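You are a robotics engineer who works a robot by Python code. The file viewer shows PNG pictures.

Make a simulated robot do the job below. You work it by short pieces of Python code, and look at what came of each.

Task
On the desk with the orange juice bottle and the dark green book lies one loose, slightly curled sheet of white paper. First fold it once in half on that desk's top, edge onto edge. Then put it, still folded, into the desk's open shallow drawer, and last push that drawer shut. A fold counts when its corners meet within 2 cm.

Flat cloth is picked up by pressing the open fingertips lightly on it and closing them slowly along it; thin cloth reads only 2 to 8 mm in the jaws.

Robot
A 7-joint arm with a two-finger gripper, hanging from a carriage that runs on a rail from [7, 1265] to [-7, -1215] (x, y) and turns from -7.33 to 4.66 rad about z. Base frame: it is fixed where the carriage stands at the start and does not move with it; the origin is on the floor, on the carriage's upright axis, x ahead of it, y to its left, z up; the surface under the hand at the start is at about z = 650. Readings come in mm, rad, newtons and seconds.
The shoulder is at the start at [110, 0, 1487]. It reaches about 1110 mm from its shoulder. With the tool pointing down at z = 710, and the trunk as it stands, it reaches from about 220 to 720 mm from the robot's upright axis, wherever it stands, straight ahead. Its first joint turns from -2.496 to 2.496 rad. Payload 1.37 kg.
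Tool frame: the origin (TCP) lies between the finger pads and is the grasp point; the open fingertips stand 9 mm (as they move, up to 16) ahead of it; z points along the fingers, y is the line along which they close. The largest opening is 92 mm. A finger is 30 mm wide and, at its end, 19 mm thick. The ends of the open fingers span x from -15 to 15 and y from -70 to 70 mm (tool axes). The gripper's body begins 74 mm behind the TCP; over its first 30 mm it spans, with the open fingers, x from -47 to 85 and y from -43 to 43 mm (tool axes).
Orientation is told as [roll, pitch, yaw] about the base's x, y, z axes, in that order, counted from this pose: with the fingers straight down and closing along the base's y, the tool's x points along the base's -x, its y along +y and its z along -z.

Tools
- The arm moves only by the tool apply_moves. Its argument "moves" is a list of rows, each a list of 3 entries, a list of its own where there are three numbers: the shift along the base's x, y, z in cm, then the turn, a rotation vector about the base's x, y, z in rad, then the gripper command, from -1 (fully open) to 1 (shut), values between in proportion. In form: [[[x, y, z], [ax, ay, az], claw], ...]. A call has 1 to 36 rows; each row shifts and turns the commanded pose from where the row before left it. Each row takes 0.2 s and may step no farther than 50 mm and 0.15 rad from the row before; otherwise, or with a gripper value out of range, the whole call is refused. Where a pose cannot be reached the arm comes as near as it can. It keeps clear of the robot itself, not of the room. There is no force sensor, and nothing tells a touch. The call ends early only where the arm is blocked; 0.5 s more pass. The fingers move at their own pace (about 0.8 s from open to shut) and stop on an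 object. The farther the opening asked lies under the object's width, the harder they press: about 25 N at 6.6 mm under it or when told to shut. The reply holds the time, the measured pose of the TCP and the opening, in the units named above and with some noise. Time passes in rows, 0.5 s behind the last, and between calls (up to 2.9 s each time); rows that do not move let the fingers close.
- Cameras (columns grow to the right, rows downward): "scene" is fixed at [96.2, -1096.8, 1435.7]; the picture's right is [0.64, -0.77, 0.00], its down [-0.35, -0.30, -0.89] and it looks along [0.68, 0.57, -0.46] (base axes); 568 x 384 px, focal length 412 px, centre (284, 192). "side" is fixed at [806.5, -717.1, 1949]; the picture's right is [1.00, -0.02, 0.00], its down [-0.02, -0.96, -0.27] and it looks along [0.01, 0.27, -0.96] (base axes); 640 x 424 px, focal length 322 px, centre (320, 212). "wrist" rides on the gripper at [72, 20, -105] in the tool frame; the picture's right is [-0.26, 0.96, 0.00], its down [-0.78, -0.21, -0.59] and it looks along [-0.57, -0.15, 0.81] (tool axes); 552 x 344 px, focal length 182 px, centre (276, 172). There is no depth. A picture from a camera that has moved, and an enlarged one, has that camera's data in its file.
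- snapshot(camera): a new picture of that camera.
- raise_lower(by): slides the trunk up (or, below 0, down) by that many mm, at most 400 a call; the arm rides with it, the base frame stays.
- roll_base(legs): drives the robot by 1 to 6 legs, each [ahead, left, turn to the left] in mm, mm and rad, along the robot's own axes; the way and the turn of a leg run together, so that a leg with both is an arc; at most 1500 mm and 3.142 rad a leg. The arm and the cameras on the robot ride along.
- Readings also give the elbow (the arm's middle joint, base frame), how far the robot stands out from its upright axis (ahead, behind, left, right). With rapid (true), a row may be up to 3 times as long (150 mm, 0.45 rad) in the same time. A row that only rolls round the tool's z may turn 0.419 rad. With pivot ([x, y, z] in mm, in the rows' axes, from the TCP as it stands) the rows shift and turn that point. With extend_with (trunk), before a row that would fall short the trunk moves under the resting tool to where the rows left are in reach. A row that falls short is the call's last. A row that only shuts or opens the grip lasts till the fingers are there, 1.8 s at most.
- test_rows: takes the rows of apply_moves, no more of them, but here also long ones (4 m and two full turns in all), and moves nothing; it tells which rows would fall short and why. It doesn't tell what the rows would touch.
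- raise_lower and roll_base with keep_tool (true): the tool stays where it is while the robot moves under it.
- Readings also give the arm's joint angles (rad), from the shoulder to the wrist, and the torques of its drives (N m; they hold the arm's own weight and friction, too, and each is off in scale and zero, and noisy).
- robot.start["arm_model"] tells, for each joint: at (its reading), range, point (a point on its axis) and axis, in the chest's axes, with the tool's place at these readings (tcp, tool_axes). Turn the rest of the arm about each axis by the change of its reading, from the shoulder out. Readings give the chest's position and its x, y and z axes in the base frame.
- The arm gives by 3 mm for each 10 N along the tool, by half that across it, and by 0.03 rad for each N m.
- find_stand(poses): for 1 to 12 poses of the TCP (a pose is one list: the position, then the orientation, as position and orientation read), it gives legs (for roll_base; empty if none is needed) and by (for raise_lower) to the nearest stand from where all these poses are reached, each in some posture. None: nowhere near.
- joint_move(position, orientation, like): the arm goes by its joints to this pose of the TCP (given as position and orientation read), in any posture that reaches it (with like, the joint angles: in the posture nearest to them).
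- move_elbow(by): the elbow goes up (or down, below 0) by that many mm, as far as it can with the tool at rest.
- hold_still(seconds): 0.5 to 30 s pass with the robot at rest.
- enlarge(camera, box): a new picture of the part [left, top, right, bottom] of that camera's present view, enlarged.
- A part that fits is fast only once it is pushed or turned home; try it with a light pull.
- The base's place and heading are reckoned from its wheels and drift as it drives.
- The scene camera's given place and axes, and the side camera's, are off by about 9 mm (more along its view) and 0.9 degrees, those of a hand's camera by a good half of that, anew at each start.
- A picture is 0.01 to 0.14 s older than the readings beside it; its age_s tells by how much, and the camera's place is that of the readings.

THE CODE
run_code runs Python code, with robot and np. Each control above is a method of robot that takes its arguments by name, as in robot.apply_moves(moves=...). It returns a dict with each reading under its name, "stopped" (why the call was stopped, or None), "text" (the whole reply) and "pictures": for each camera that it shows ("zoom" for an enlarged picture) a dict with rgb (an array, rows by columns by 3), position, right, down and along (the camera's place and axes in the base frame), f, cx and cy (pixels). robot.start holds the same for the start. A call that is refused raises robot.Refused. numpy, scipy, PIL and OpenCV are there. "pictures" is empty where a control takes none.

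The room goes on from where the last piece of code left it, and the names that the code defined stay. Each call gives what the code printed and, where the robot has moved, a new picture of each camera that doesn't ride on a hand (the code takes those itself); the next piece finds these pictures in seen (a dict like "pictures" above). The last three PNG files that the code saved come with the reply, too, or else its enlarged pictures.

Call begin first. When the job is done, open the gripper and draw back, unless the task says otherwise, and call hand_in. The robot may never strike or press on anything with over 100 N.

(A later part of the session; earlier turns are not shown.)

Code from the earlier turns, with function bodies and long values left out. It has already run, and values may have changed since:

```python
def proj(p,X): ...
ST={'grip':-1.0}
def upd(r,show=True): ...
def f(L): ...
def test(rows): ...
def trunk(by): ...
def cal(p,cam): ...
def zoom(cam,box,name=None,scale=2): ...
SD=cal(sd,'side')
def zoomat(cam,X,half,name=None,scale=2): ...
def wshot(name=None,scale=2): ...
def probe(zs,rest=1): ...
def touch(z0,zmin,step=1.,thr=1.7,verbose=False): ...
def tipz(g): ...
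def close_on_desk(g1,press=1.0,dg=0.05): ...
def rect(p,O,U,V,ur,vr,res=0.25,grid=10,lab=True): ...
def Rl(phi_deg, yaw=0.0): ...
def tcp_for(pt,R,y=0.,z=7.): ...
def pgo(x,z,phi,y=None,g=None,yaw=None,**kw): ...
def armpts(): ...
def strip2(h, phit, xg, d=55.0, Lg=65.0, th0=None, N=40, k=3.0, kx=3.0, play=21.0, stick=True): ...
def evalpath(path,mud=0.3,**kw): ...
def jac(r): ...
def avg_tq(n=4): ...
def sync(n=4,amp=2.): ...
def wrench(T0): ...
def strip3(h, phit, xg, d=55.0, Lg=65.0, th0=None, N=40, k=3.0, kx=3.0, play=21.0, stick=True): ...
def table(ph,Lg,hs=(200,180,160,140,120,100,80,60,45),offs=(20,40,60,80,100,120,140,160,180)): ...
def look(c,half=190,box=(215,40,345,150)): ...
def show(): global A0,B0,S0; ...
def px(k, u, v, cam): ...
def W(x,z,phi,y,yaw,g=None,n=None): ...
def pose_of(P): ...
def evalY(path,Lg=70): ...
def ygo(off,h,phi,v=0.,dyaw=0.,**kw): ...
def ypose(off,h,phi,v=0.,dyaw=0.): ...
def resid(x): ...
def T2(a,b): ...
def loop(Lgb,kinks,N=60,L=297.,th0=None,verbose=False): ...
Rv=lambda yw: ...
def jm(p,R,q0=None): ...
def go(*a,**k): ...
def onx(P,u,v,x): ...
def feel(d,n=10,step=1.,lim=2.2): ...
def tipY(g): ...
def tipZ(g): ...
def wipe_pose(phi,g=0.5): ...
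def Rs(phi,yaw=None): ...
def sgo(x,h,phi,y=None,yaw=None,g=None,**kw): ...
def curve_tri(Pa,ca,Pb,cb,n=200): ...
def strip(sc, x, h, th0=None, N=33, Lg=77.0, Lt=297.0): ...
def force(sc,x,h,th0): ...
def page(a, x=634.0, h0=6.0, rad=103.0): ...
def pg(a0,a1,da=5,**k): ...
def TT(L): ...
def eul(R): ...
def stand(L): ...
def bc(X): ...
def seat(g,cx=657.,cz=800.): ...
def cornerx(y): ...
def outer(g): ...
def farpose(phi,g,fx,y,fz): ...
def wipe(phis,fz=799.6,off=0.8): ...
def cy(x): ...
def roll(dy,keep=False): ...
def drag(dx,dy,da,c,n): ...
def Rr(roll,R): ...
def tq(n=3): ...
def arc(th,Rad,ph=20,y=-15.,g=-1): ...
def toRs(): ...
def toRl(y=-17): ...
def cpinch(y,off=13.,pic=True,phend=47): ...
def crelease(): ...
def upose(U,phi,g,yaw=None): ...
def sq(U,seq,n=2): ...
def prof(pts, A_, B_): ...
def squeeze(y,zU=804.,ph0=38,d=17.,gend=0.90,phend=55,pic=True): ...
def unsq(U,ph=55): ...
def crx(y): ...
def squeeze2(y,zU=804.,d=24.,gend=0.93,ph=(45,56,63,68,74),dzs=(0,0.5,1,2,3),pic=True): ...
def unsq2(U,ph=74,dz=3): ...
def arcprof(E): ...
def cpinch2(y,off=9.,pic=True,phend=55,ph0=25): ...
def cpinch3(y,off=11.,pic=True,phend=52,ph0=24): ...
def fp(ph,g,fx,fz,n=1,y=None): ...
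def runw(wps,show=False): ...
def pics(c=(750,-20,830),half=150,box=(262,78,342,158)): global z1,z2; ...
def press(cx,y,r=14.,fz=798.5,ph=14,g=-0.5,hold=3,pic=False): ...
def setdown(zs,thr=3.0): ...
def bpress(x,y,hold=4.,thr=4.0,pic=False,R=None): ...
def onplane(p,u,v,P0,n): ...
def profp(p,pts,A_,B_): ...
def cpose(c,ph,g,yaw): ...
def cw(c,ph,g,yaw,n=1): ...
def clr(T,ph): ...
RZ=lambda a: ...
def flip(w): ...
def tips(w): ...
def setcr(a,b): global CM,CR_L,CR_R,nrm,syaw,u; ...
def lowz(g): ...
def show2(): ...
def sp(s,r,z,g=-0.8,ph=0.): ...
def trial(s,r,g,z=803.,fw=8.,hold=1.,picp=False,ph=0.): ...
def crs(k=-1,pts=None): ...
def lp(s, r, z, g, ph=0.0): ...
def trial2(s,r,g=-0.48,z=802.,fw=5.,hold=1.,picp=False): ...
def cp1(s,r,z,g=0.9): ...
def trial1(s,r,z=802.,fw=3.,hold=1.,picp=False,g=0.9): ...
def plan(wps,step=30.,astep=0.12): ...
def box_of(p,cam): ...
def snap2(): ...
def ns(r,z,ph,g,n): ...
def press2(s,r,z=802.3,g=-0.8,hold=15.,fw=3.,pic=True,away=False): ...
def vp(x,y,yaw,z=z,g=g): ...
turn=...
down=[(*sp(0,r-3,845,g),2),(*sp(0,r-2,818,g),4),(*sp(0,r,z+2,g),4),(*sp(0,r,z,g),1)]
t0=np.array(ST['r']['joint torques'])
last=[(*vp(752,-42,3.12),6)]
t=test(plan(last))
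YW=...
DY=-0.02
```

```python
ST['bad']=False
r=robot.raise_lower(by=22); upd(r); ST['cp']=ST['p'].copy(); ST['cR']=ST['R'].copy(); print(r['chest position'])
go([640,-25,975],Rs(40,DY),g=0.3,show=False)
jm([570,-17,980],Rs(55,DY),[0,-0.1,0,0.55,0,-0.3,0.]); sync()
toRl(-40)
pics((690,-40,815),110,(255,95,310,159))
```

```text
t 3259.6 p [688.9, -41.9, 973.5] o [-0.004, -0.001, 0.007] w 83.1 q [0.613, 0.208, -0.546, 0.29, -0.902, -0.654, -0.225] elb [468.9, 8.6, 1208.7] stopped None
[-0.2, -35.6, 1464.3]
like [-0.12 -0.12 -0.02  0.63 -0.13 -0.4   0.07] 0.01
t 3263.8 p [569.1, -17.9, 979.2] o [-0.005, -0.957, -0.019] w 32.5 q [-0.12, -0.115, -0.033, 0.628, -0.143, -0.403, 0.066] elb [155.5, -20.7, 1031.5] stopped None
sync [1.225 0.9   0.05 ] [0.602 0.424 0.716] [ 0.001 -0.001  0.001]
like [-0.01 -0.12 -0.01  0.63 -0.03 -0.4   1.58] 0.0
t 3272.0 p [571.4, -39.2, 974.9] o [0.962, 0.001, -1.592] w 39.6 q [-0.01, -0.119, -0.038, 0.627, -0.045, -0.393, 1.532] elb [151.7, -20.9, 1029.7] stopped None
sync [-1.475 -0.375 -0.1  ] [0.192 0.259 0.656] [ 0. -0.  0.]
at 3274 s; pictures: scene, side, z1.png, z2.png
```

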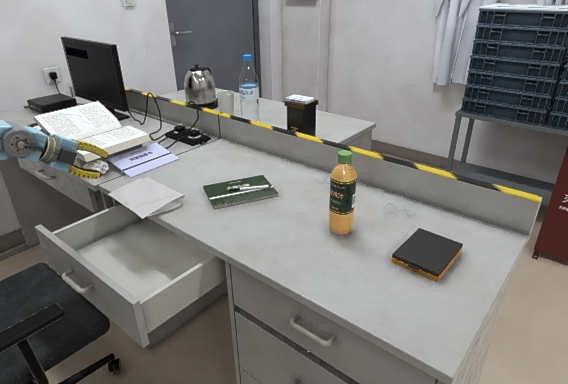

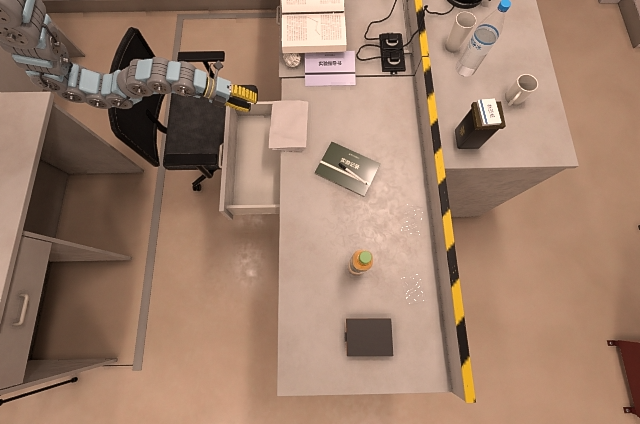

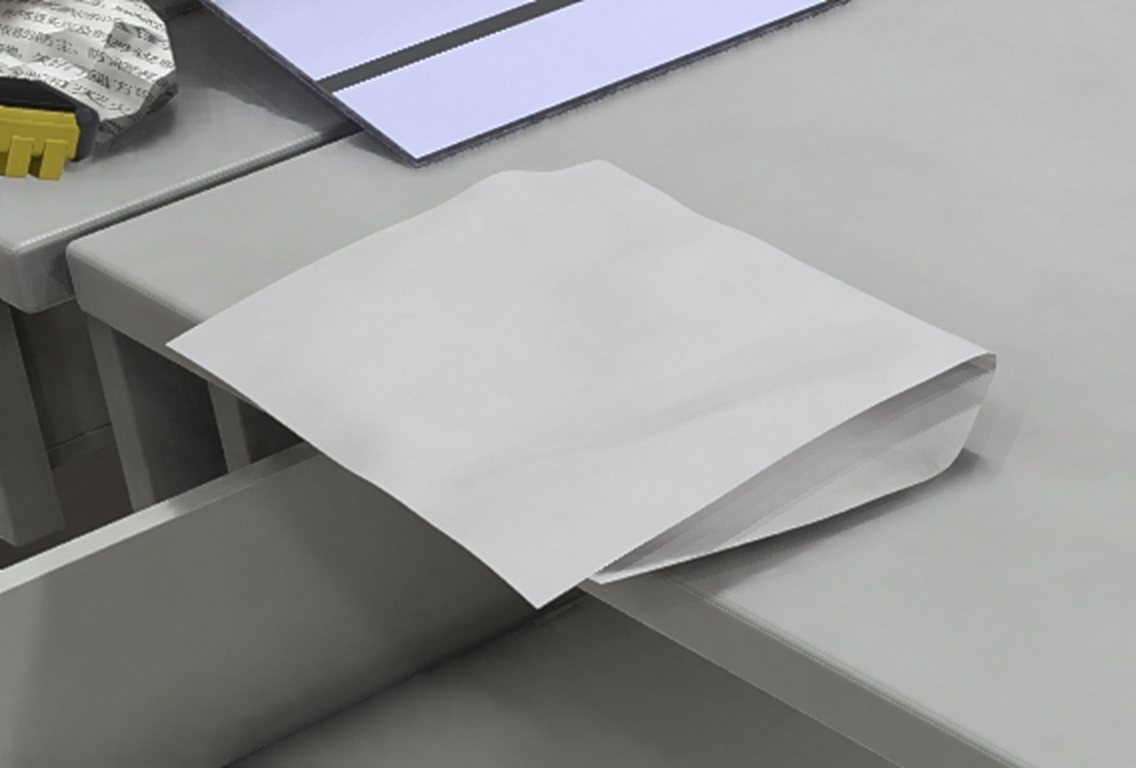

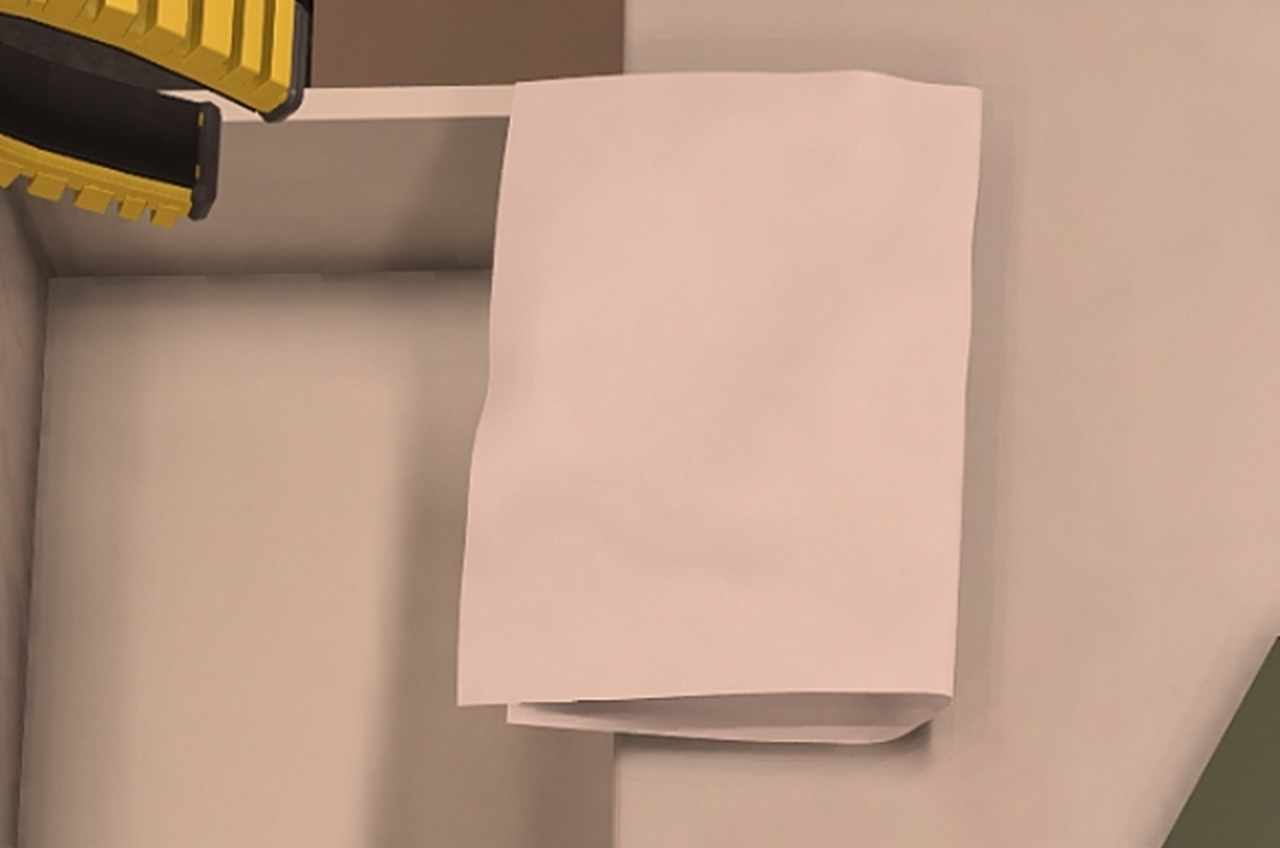

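```python
P=TT([((538,608),(457,706)),((602,583),(507,722)),((165,345),(516,83)),((997,358),(952,697)),((602,160),(981,90)),((350,470),(480,420))])
print(np.linalg.norm(P[0]-P[1]),P[0]-P[1])
YS=-42.; SY=-0.05
runw([cw([560,YS,880],62,0.2,SY,None),cw([585,YS,825],68,0.2,SY,5)],show=True)
w=wshot('w.png')
```

```text
[[ 615.5 -135.4  812.     0.2]
 [ 630.8 -142.6  815.1    0.2]
 [ 630.2   72.5  815.6    0.2]
 [ 761.8 -144.7  827.8    0.8]
 [ 772.7   60.2  824.6    1. ]
 [ 620.5  -43.6  818.5    3.2]]
17.191276857755465 [-15.3   7.2  -3.1]
t 3276.3 p [571.8, -41.5, 831.5] o [1.181, 0.0, -1.623] w 37.6 q [0.042, -0.112, -0.042, 0.433, -0.061, -0.072, 1.552] elb [116.4, -18.1, 972.0] stopped None
at 3276 s; pictures: scene, side, w.png
```

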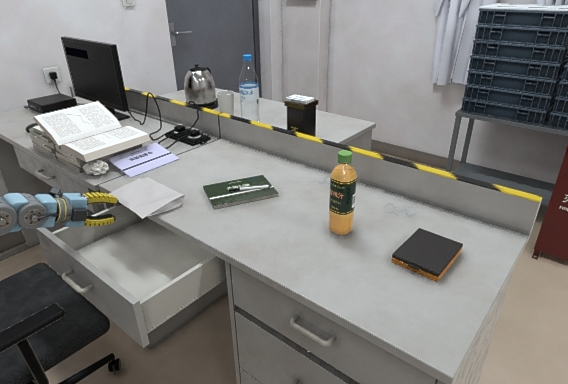

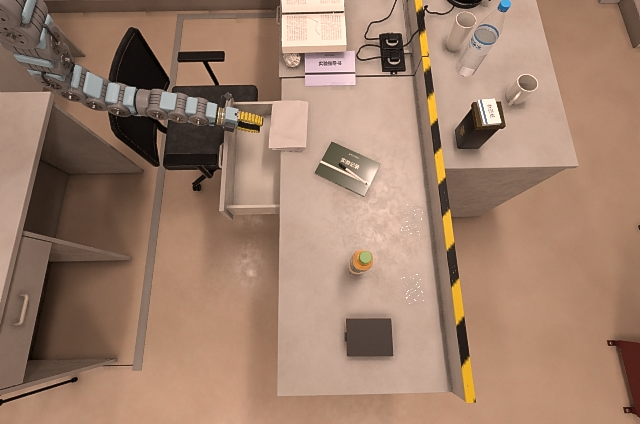

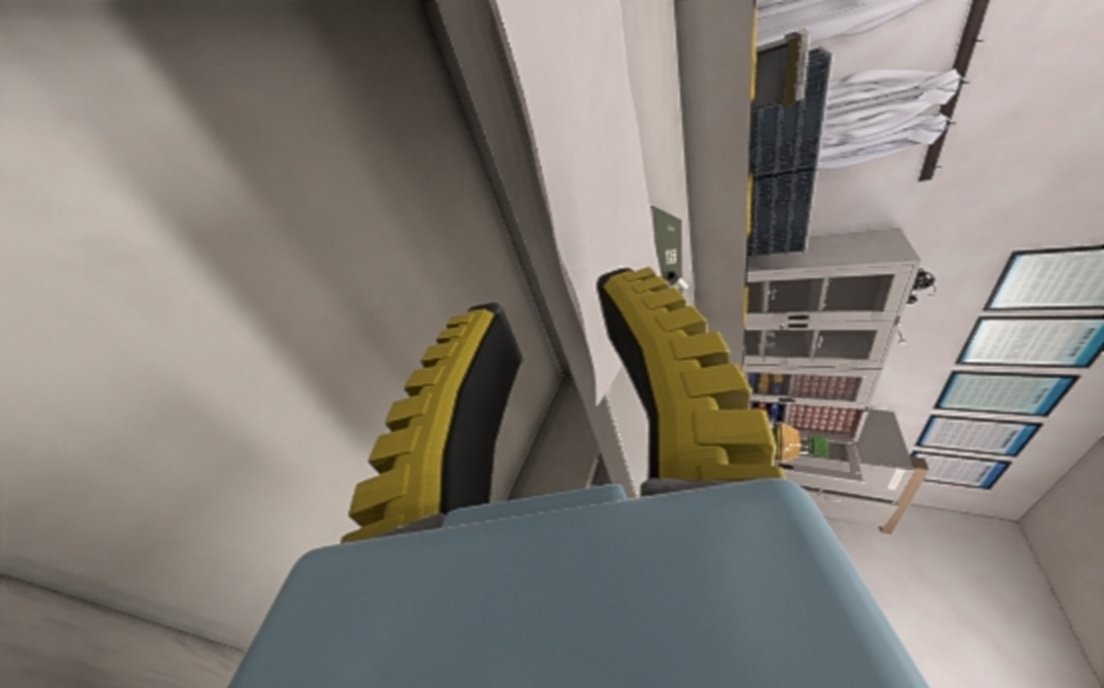

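```python
runw([cw([580,5,815],72,0.2,SY,4)])
w1=wshot(); c=proj(w1,P[2]); print(c,w1['position'])
wz=zoom('wrist',[c[0]-60,max(0,c[1]-37),c[0]+60,max(0,c[1]-37)+75],'wz.png')
```

```text
[270.13   48.482] [474.269  83.407 873.453]
at 3278 s; pictures: scene, side, wz.png
```

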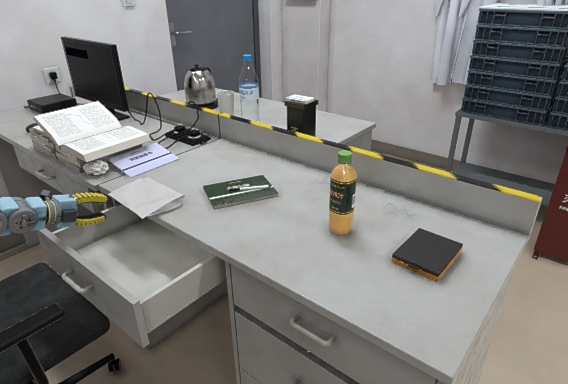

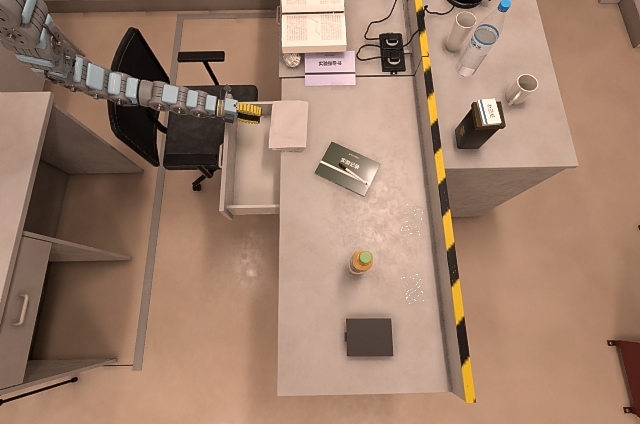

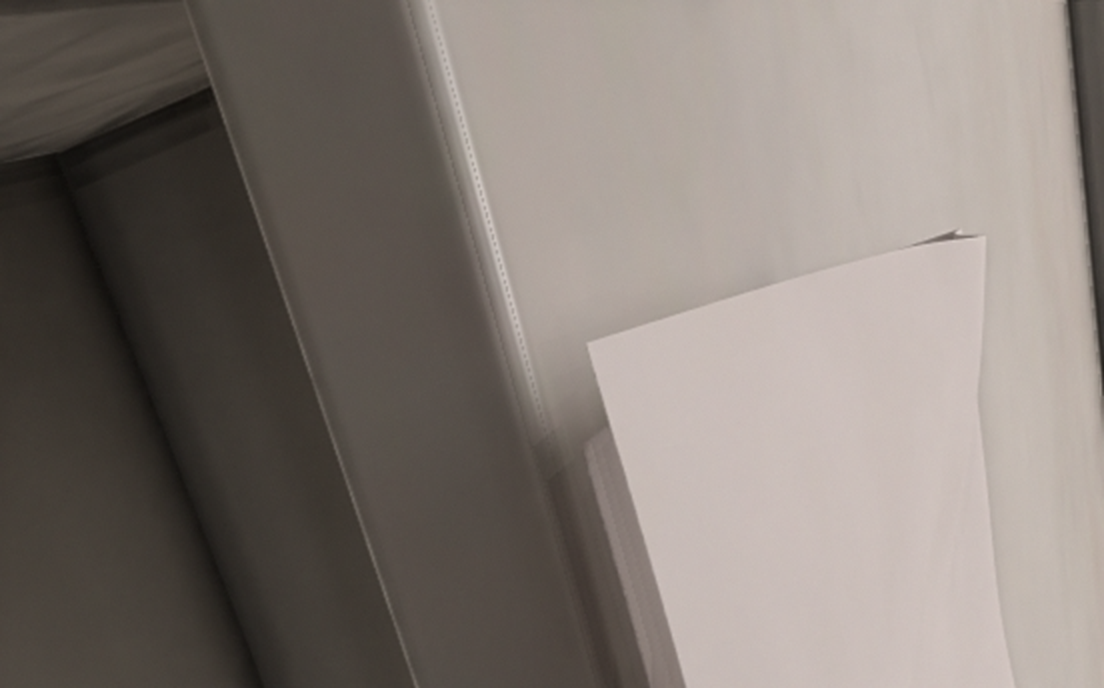

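```python
runw([cw([595,YS,812],70,0.2,SY,4),cw([630,YS,810],70,0.2,SY,5),cw([652,YS,809],70,0.2,SY,5)],show=True)
look((680,-42,815),110,(250,97,320,157))
t0=np.array(ST['r']['joint torques'])
runw([cw([652,YS,808.5],70,0.5,SY,2),cw([652,YS,808],70,0.75,SY,2),cw([652,YS,808],70,0.95,SY,1),cw([652,YS,808],70,0.95,SY,3)],show=True)
print((np.array(ST['r']['joint torques'])-t0).round(2))
look((680,-42,815),110,(250,97,320,157))
runw([cw([654,YS,825],70,0.95,SY,4),cw([665,YS,880],70,0.95,SY,8)],show=True)
look((700,-42,850),110,(250,87,325,152)); show()
```

```text
t 3280.8 p [638.1, -42.8, 814.3] o [1.225, 0.003, -1.618] w 37.6 q [0.061, -0.042, -0.042, 0.356, -0.035, -0.024, 1.518] elb [188.1, -21.1, 964.3] stopped None
t 3282.9 p [644.0, -41.3, 812.5] o [1.22, -0.003, -1.617] w 3.3 q [0.066, -0.035, -0.045, 0.349, -0.038, -0.023, 1.511] elb [190.8, -16.2, 962.4] stopped None
[ 0.43 -0.84 -0.19 -0.39 -0.1  -0.11 -0.03]
t 3285.8 p [658.2, -42.7, 883.1] o [1.22, -0.003, -1.617] w 3.3 q [0.038, -0.049, -0.047, 0.428, -0.08, -0.113, 1.552] elb [197.4, -16.6, 981.3] stopped None
at 3286 s; pictures: scene, side, a.png, b.png, c.png
```

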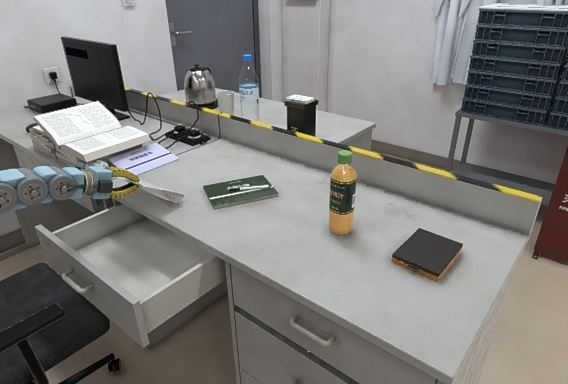

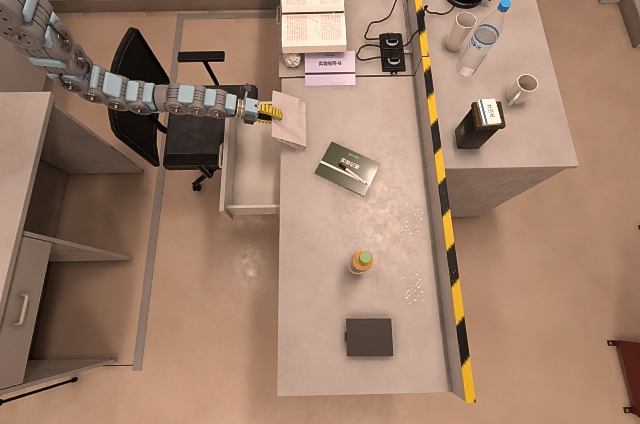

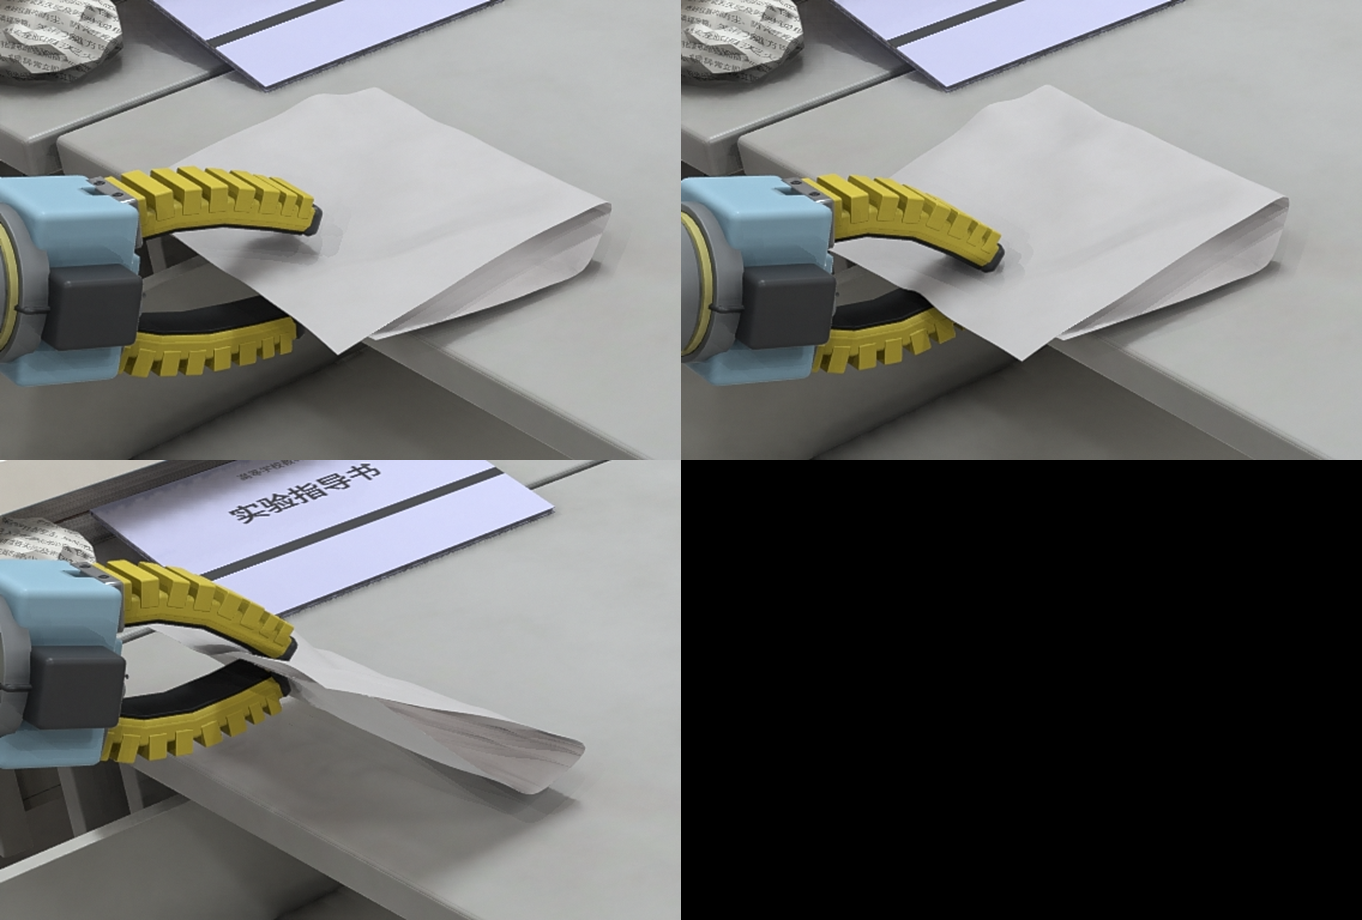

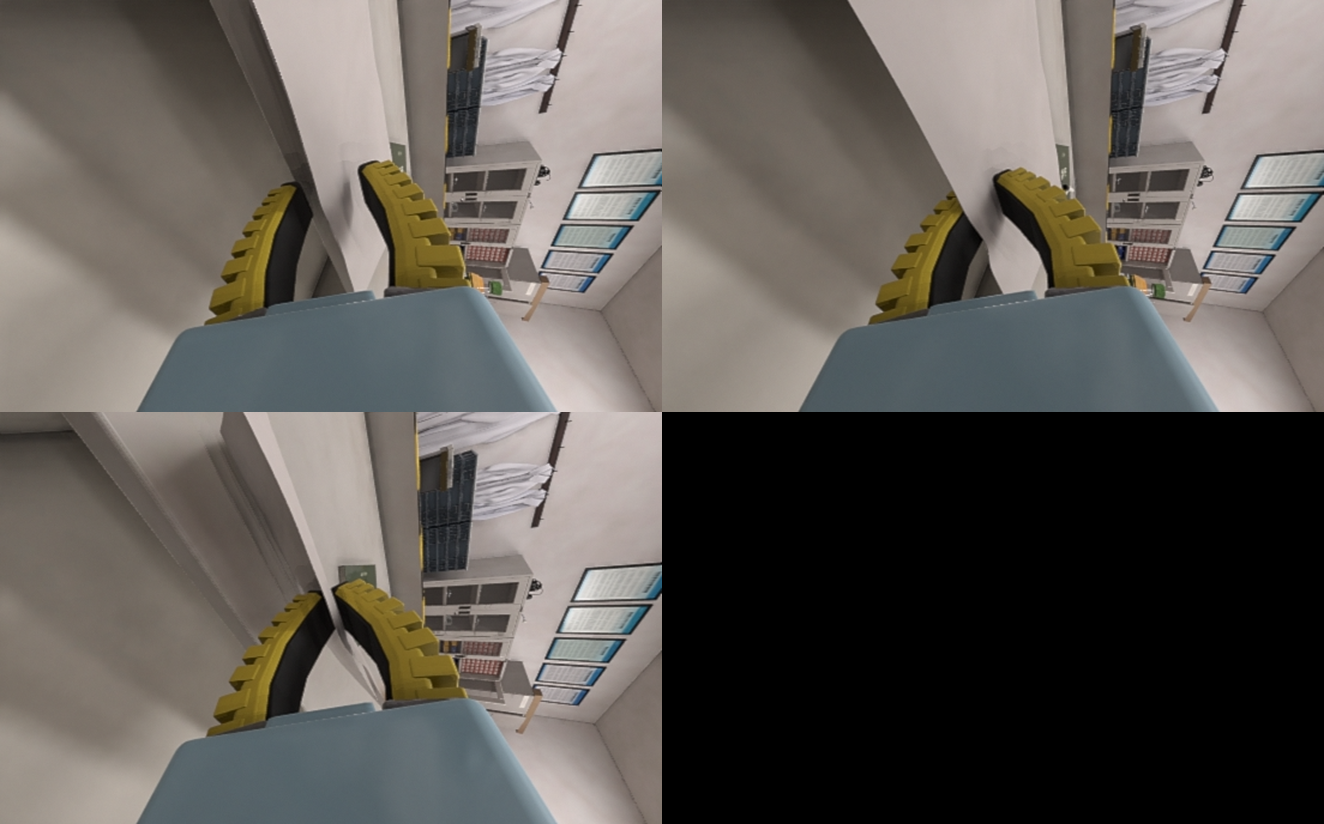

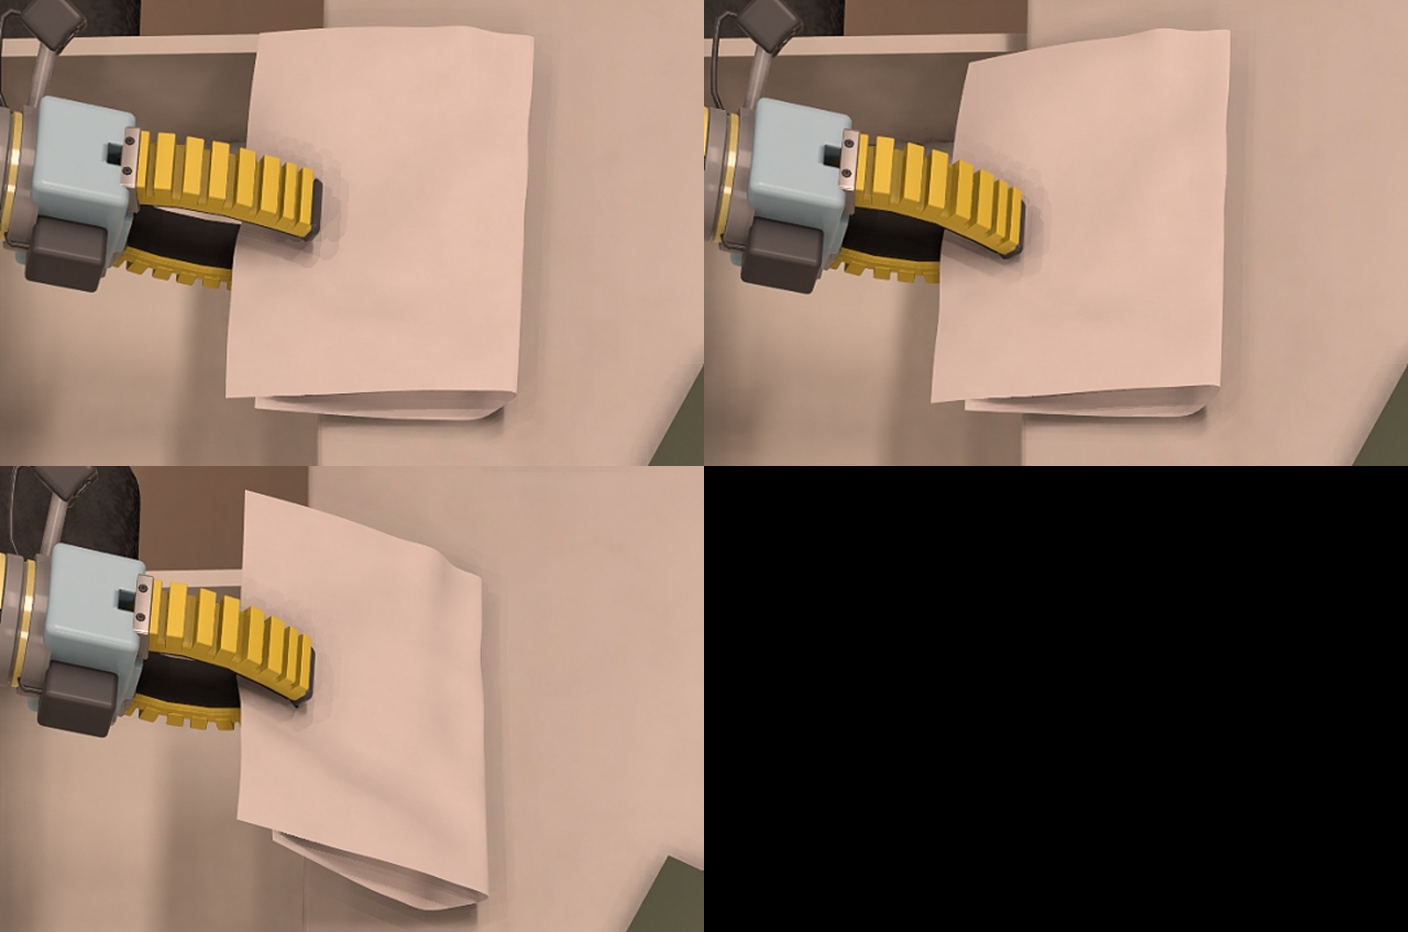

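```python
z1=zoomat('scene',[655,-135,880],55,'z1.png'); c=proj(SD,[655,-135,880]); z2=zoom('side',(c[0]-22,c[1]-14.5,c[0]+22,c[1]+14.5),'z2.png')
```

```text
at 3286 s; pictures: z1.png, z2.png
```

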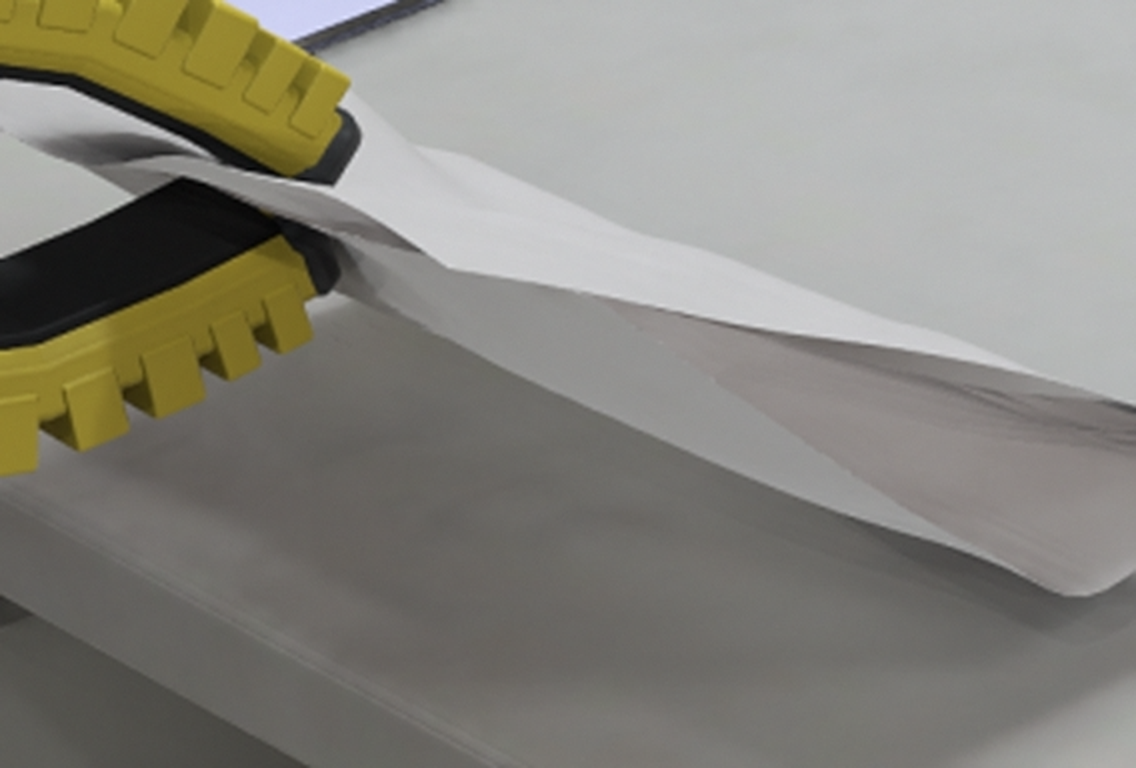

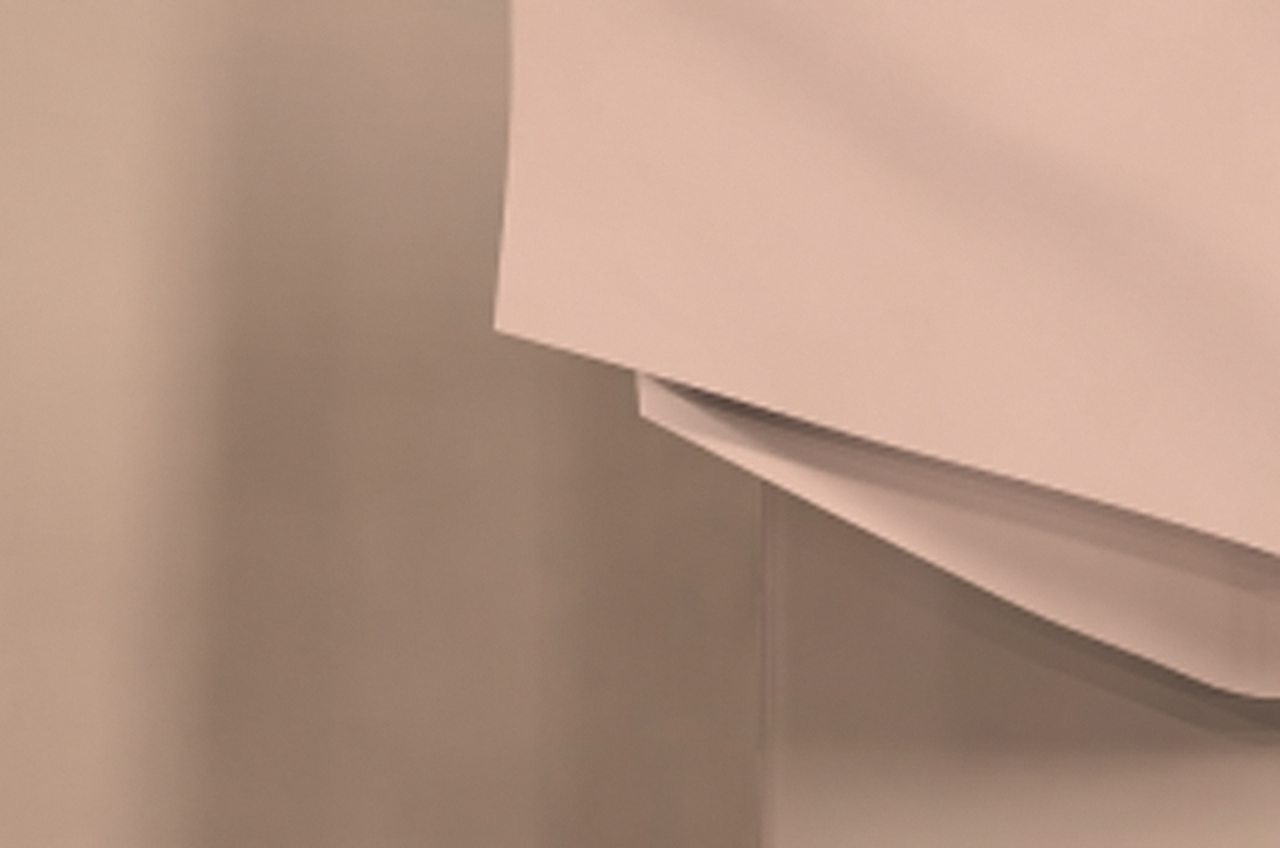

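```python
P=TT([((447,268),(494,329)),((592,297),(642,414))]); print(np.linalg.norm(P[0]-P[1]),P[0]-P[1])
```

```text
[[ 639.9 -134.9  904.6    0.2]
 [ 657.2 -142.   895.2    0.2]]
20.92988294281652 [-17.3   7.1   9.4]
at 3286 s; pictures: none, as the robot has not moved
```

```python
runw([cw([654,YS,825],70,0.95,SY,8),cw([652,YS,809],70,0.95,SY,4),cw([652,YS,809],70,0.75,SY,2),cw([652,YS,809],70,0.5,SY,2),cw([652,YS,809],70,0.2,SY,2),cw([630,YS,810],70,0.2,SY,5),cw([585,YS,815],70,0.2,SY,5)],show=True)
robot.hold_still(seconds=1)
pics((690,-40,815),110,(255,95,310,159))
```

```text
t 3292.0 p [571.0, -41.1, 820.4] o [1.222, -0.003, -1.617] w 37.6 q [0.045, -0.106, -0.038, 0.407, -0.035, -0.03, 1.524] elb [115.4, -17.8, 968.8] stopped None
at 3293 s; pictures: scene, side, z1.png, z2.png
```

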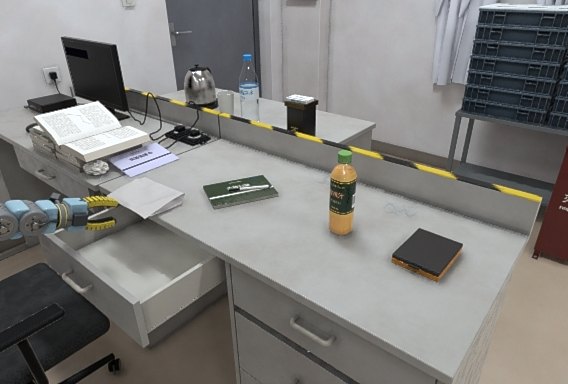

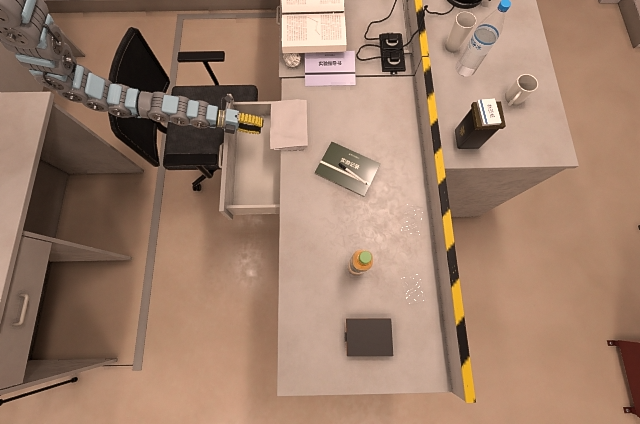

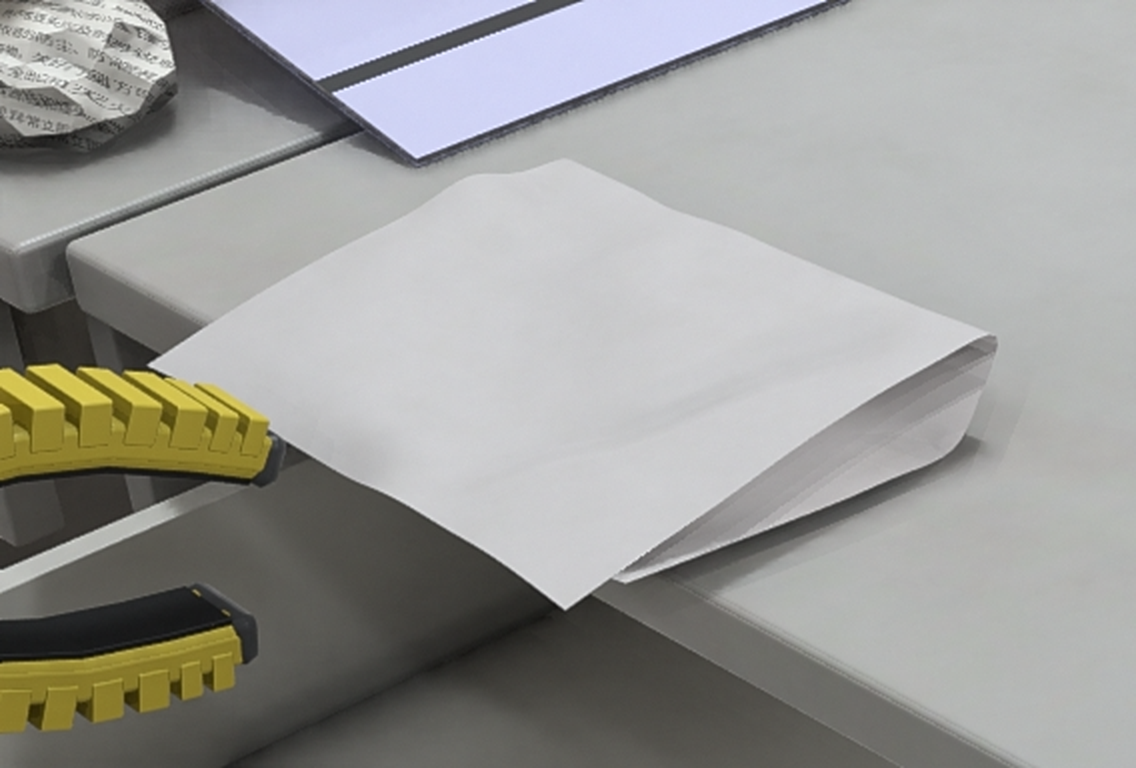

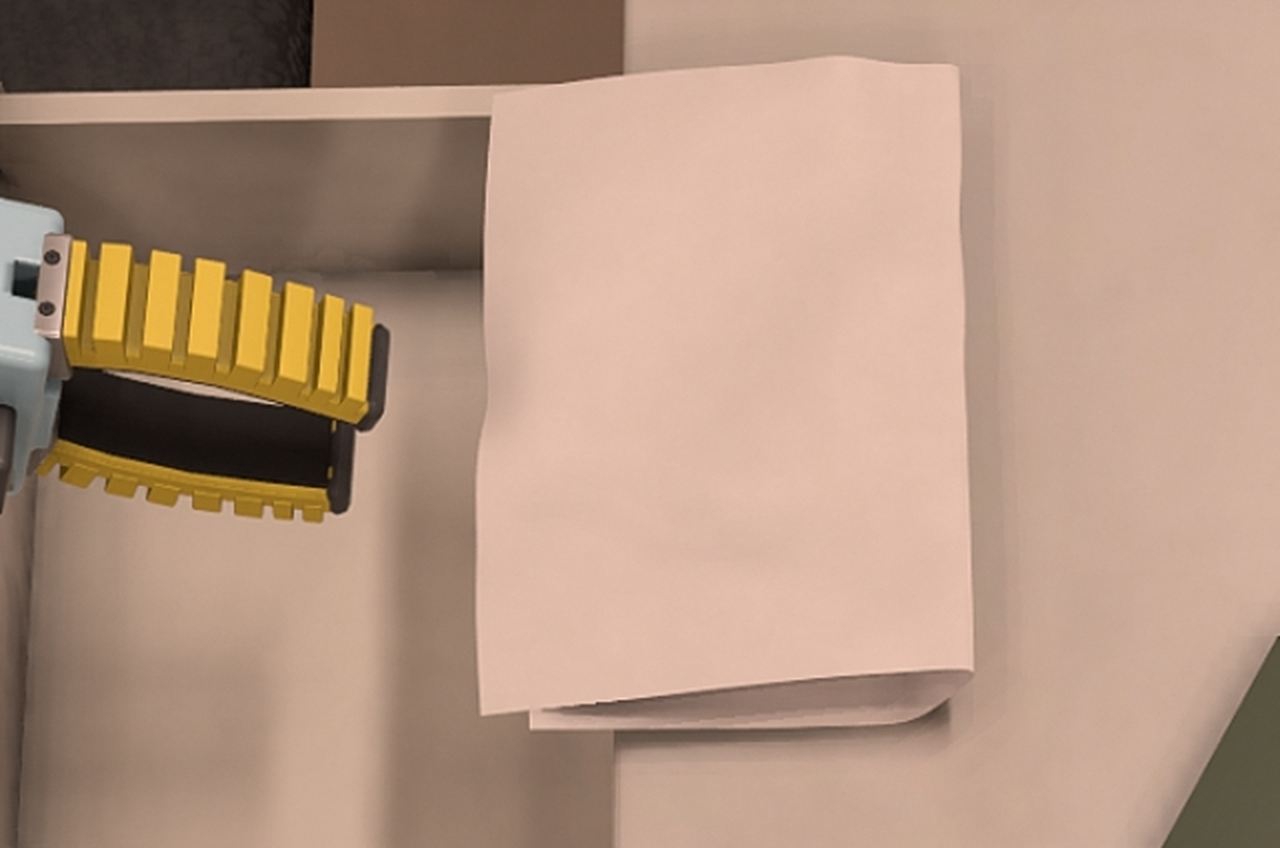

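```python
P=TT([((566,610),(482,716)),((626,582),(530,728)),((148,366),(494,96)),((998,340),(974,672)),((566,159),(958,66))]); print(np.linalg.norm(P[0]-P[1]),P[0]-P[1])
YS=-76.; SY=0.02
runw([cw([595,YS,812],70,0.2,SY,4),cw([630,YS,810],70,0.2,SY,5),cw([649,YS,809],70,0.2,SY,5),cw([649,YS,808.5],70,0.5,SY,2),cw([649,YS,808],70,0.75,SY,2),cw([649,YS,808],70,0.95,SY,1),cw([649,YS,808],70,0.95,SY,3)],show=True)
look((680,-42,815),110,(250,97,320,157))
runw([cw([651,YS,825],70,0.95,SY,4),cw([662,YS,890],70,0.95,SY,8)],show=True)
look((700,-42,850),110,(250,87,325,152)); show()
```

```text
[[ 622.3 -137.1  808.7    0. ]
 [ 637.1 -143.5  812.7    0.2]
 [ 623.    70.3  812.4    0.4]
 [ 768.3 -137.2  828.3    0.8]
 [ 765.7   68.7  825.     1.2]]
16.613247725836214 [-14.8   6.4  -4. ]
t 3298.0 p [642.3, -75.0, 810.8] o [1.22, -0.003, -1.553] w 3.8 q [-0.065, -0.037, 0.103, 0.344, 0.152, -0.014, 1.634] elb [188.3, -84.7, 963.0] stopped None
t 3301.3 p [656.4, -77.0, 892.0] o [1.22, -0.003, -1.553] w 3.8 q [-0.042, -0.054, 0.145, 0.433, 0.094, -0.115, 1.772] elb [194.0, -98.7, 992.5] stopped None
at 3302 s; pictures: scene, side, a.png, b.png, c.png
```

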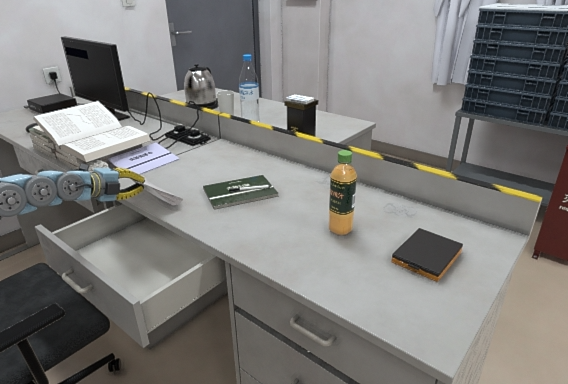

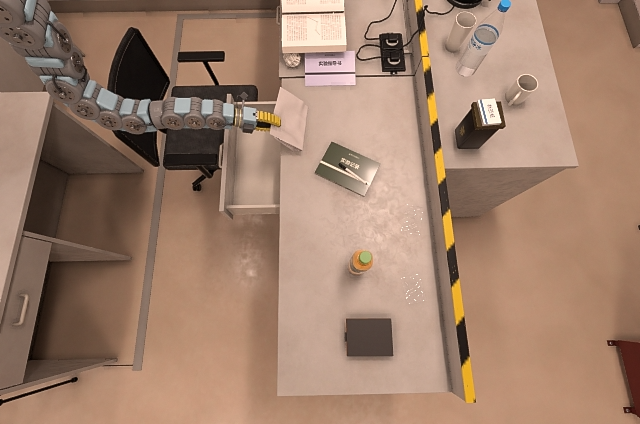

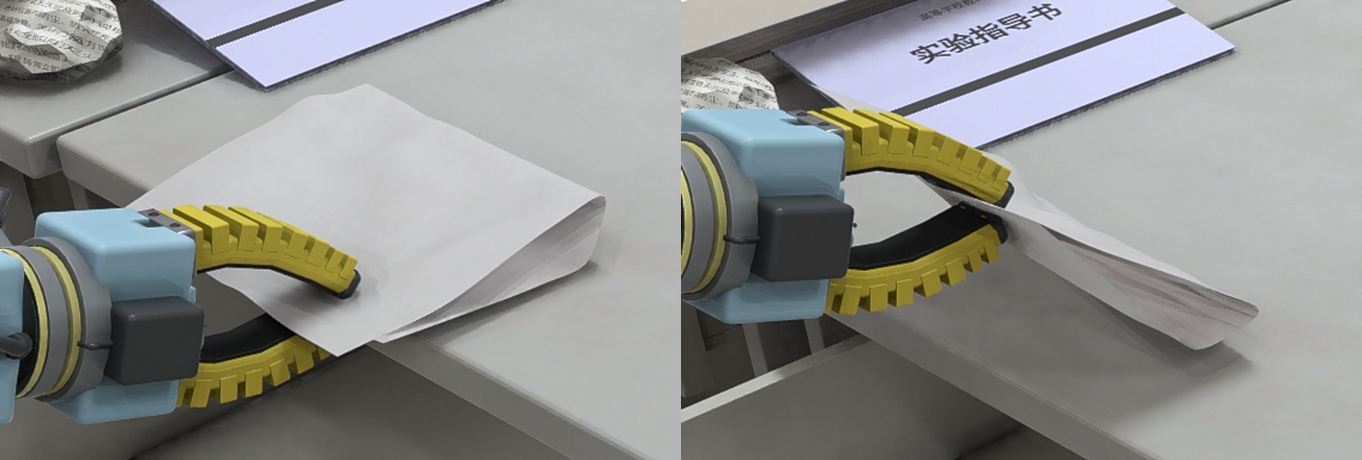

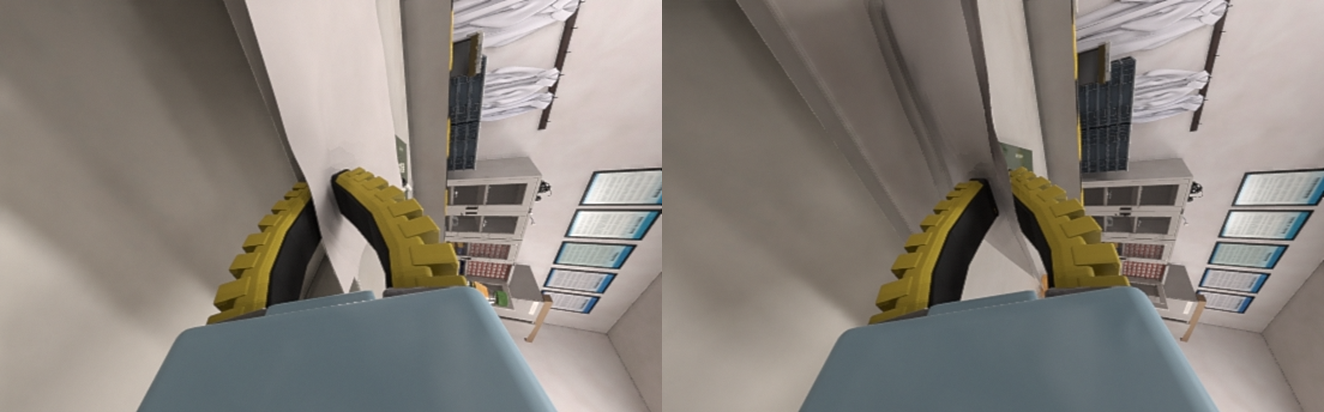

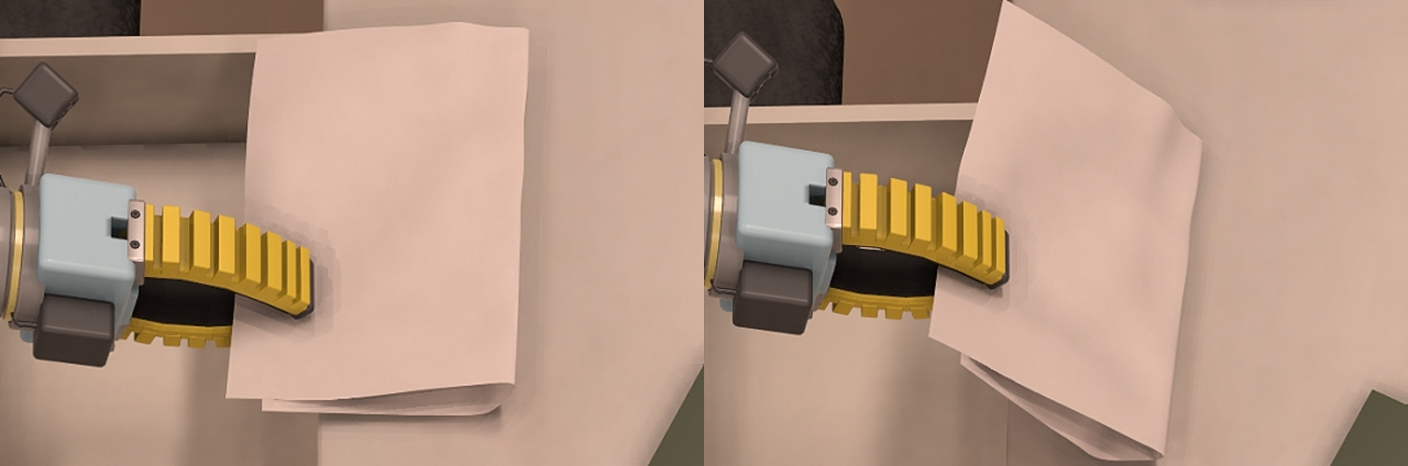

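```python
runw([cw([655,YS,850],70,0.95,SY,5),cw([650,YS,825],70,0.95,SY,4),cw([649,YS,809],70,0.95,SY,4),cw([649,YS,809],70,0.75,SY,2),cw([649,YS,809],70,0.5,SY,2),cw([649,YS,809],70,0.2,SY,2),cw([630,YS,810],70,0.2,SY,5),cw([585,YS,815],70,0.2,SY,5)],show=True)
robot.hold_still(seconds=1)
pics((690,-40,815),110,(255,95,310,159))
```

```text
t 3308.1 p [573.1, -76.1, 819.5] o [1.222, -0.003, -1.553] w 37.6 q [-0.021, -0.103, 0.105, 0.4, 0.084, -0.023, 1.693] elb [121.3, -86.1, 968.6] stopped None
at 3309 s; pictures: scene, side, z1.png, z2.png
```

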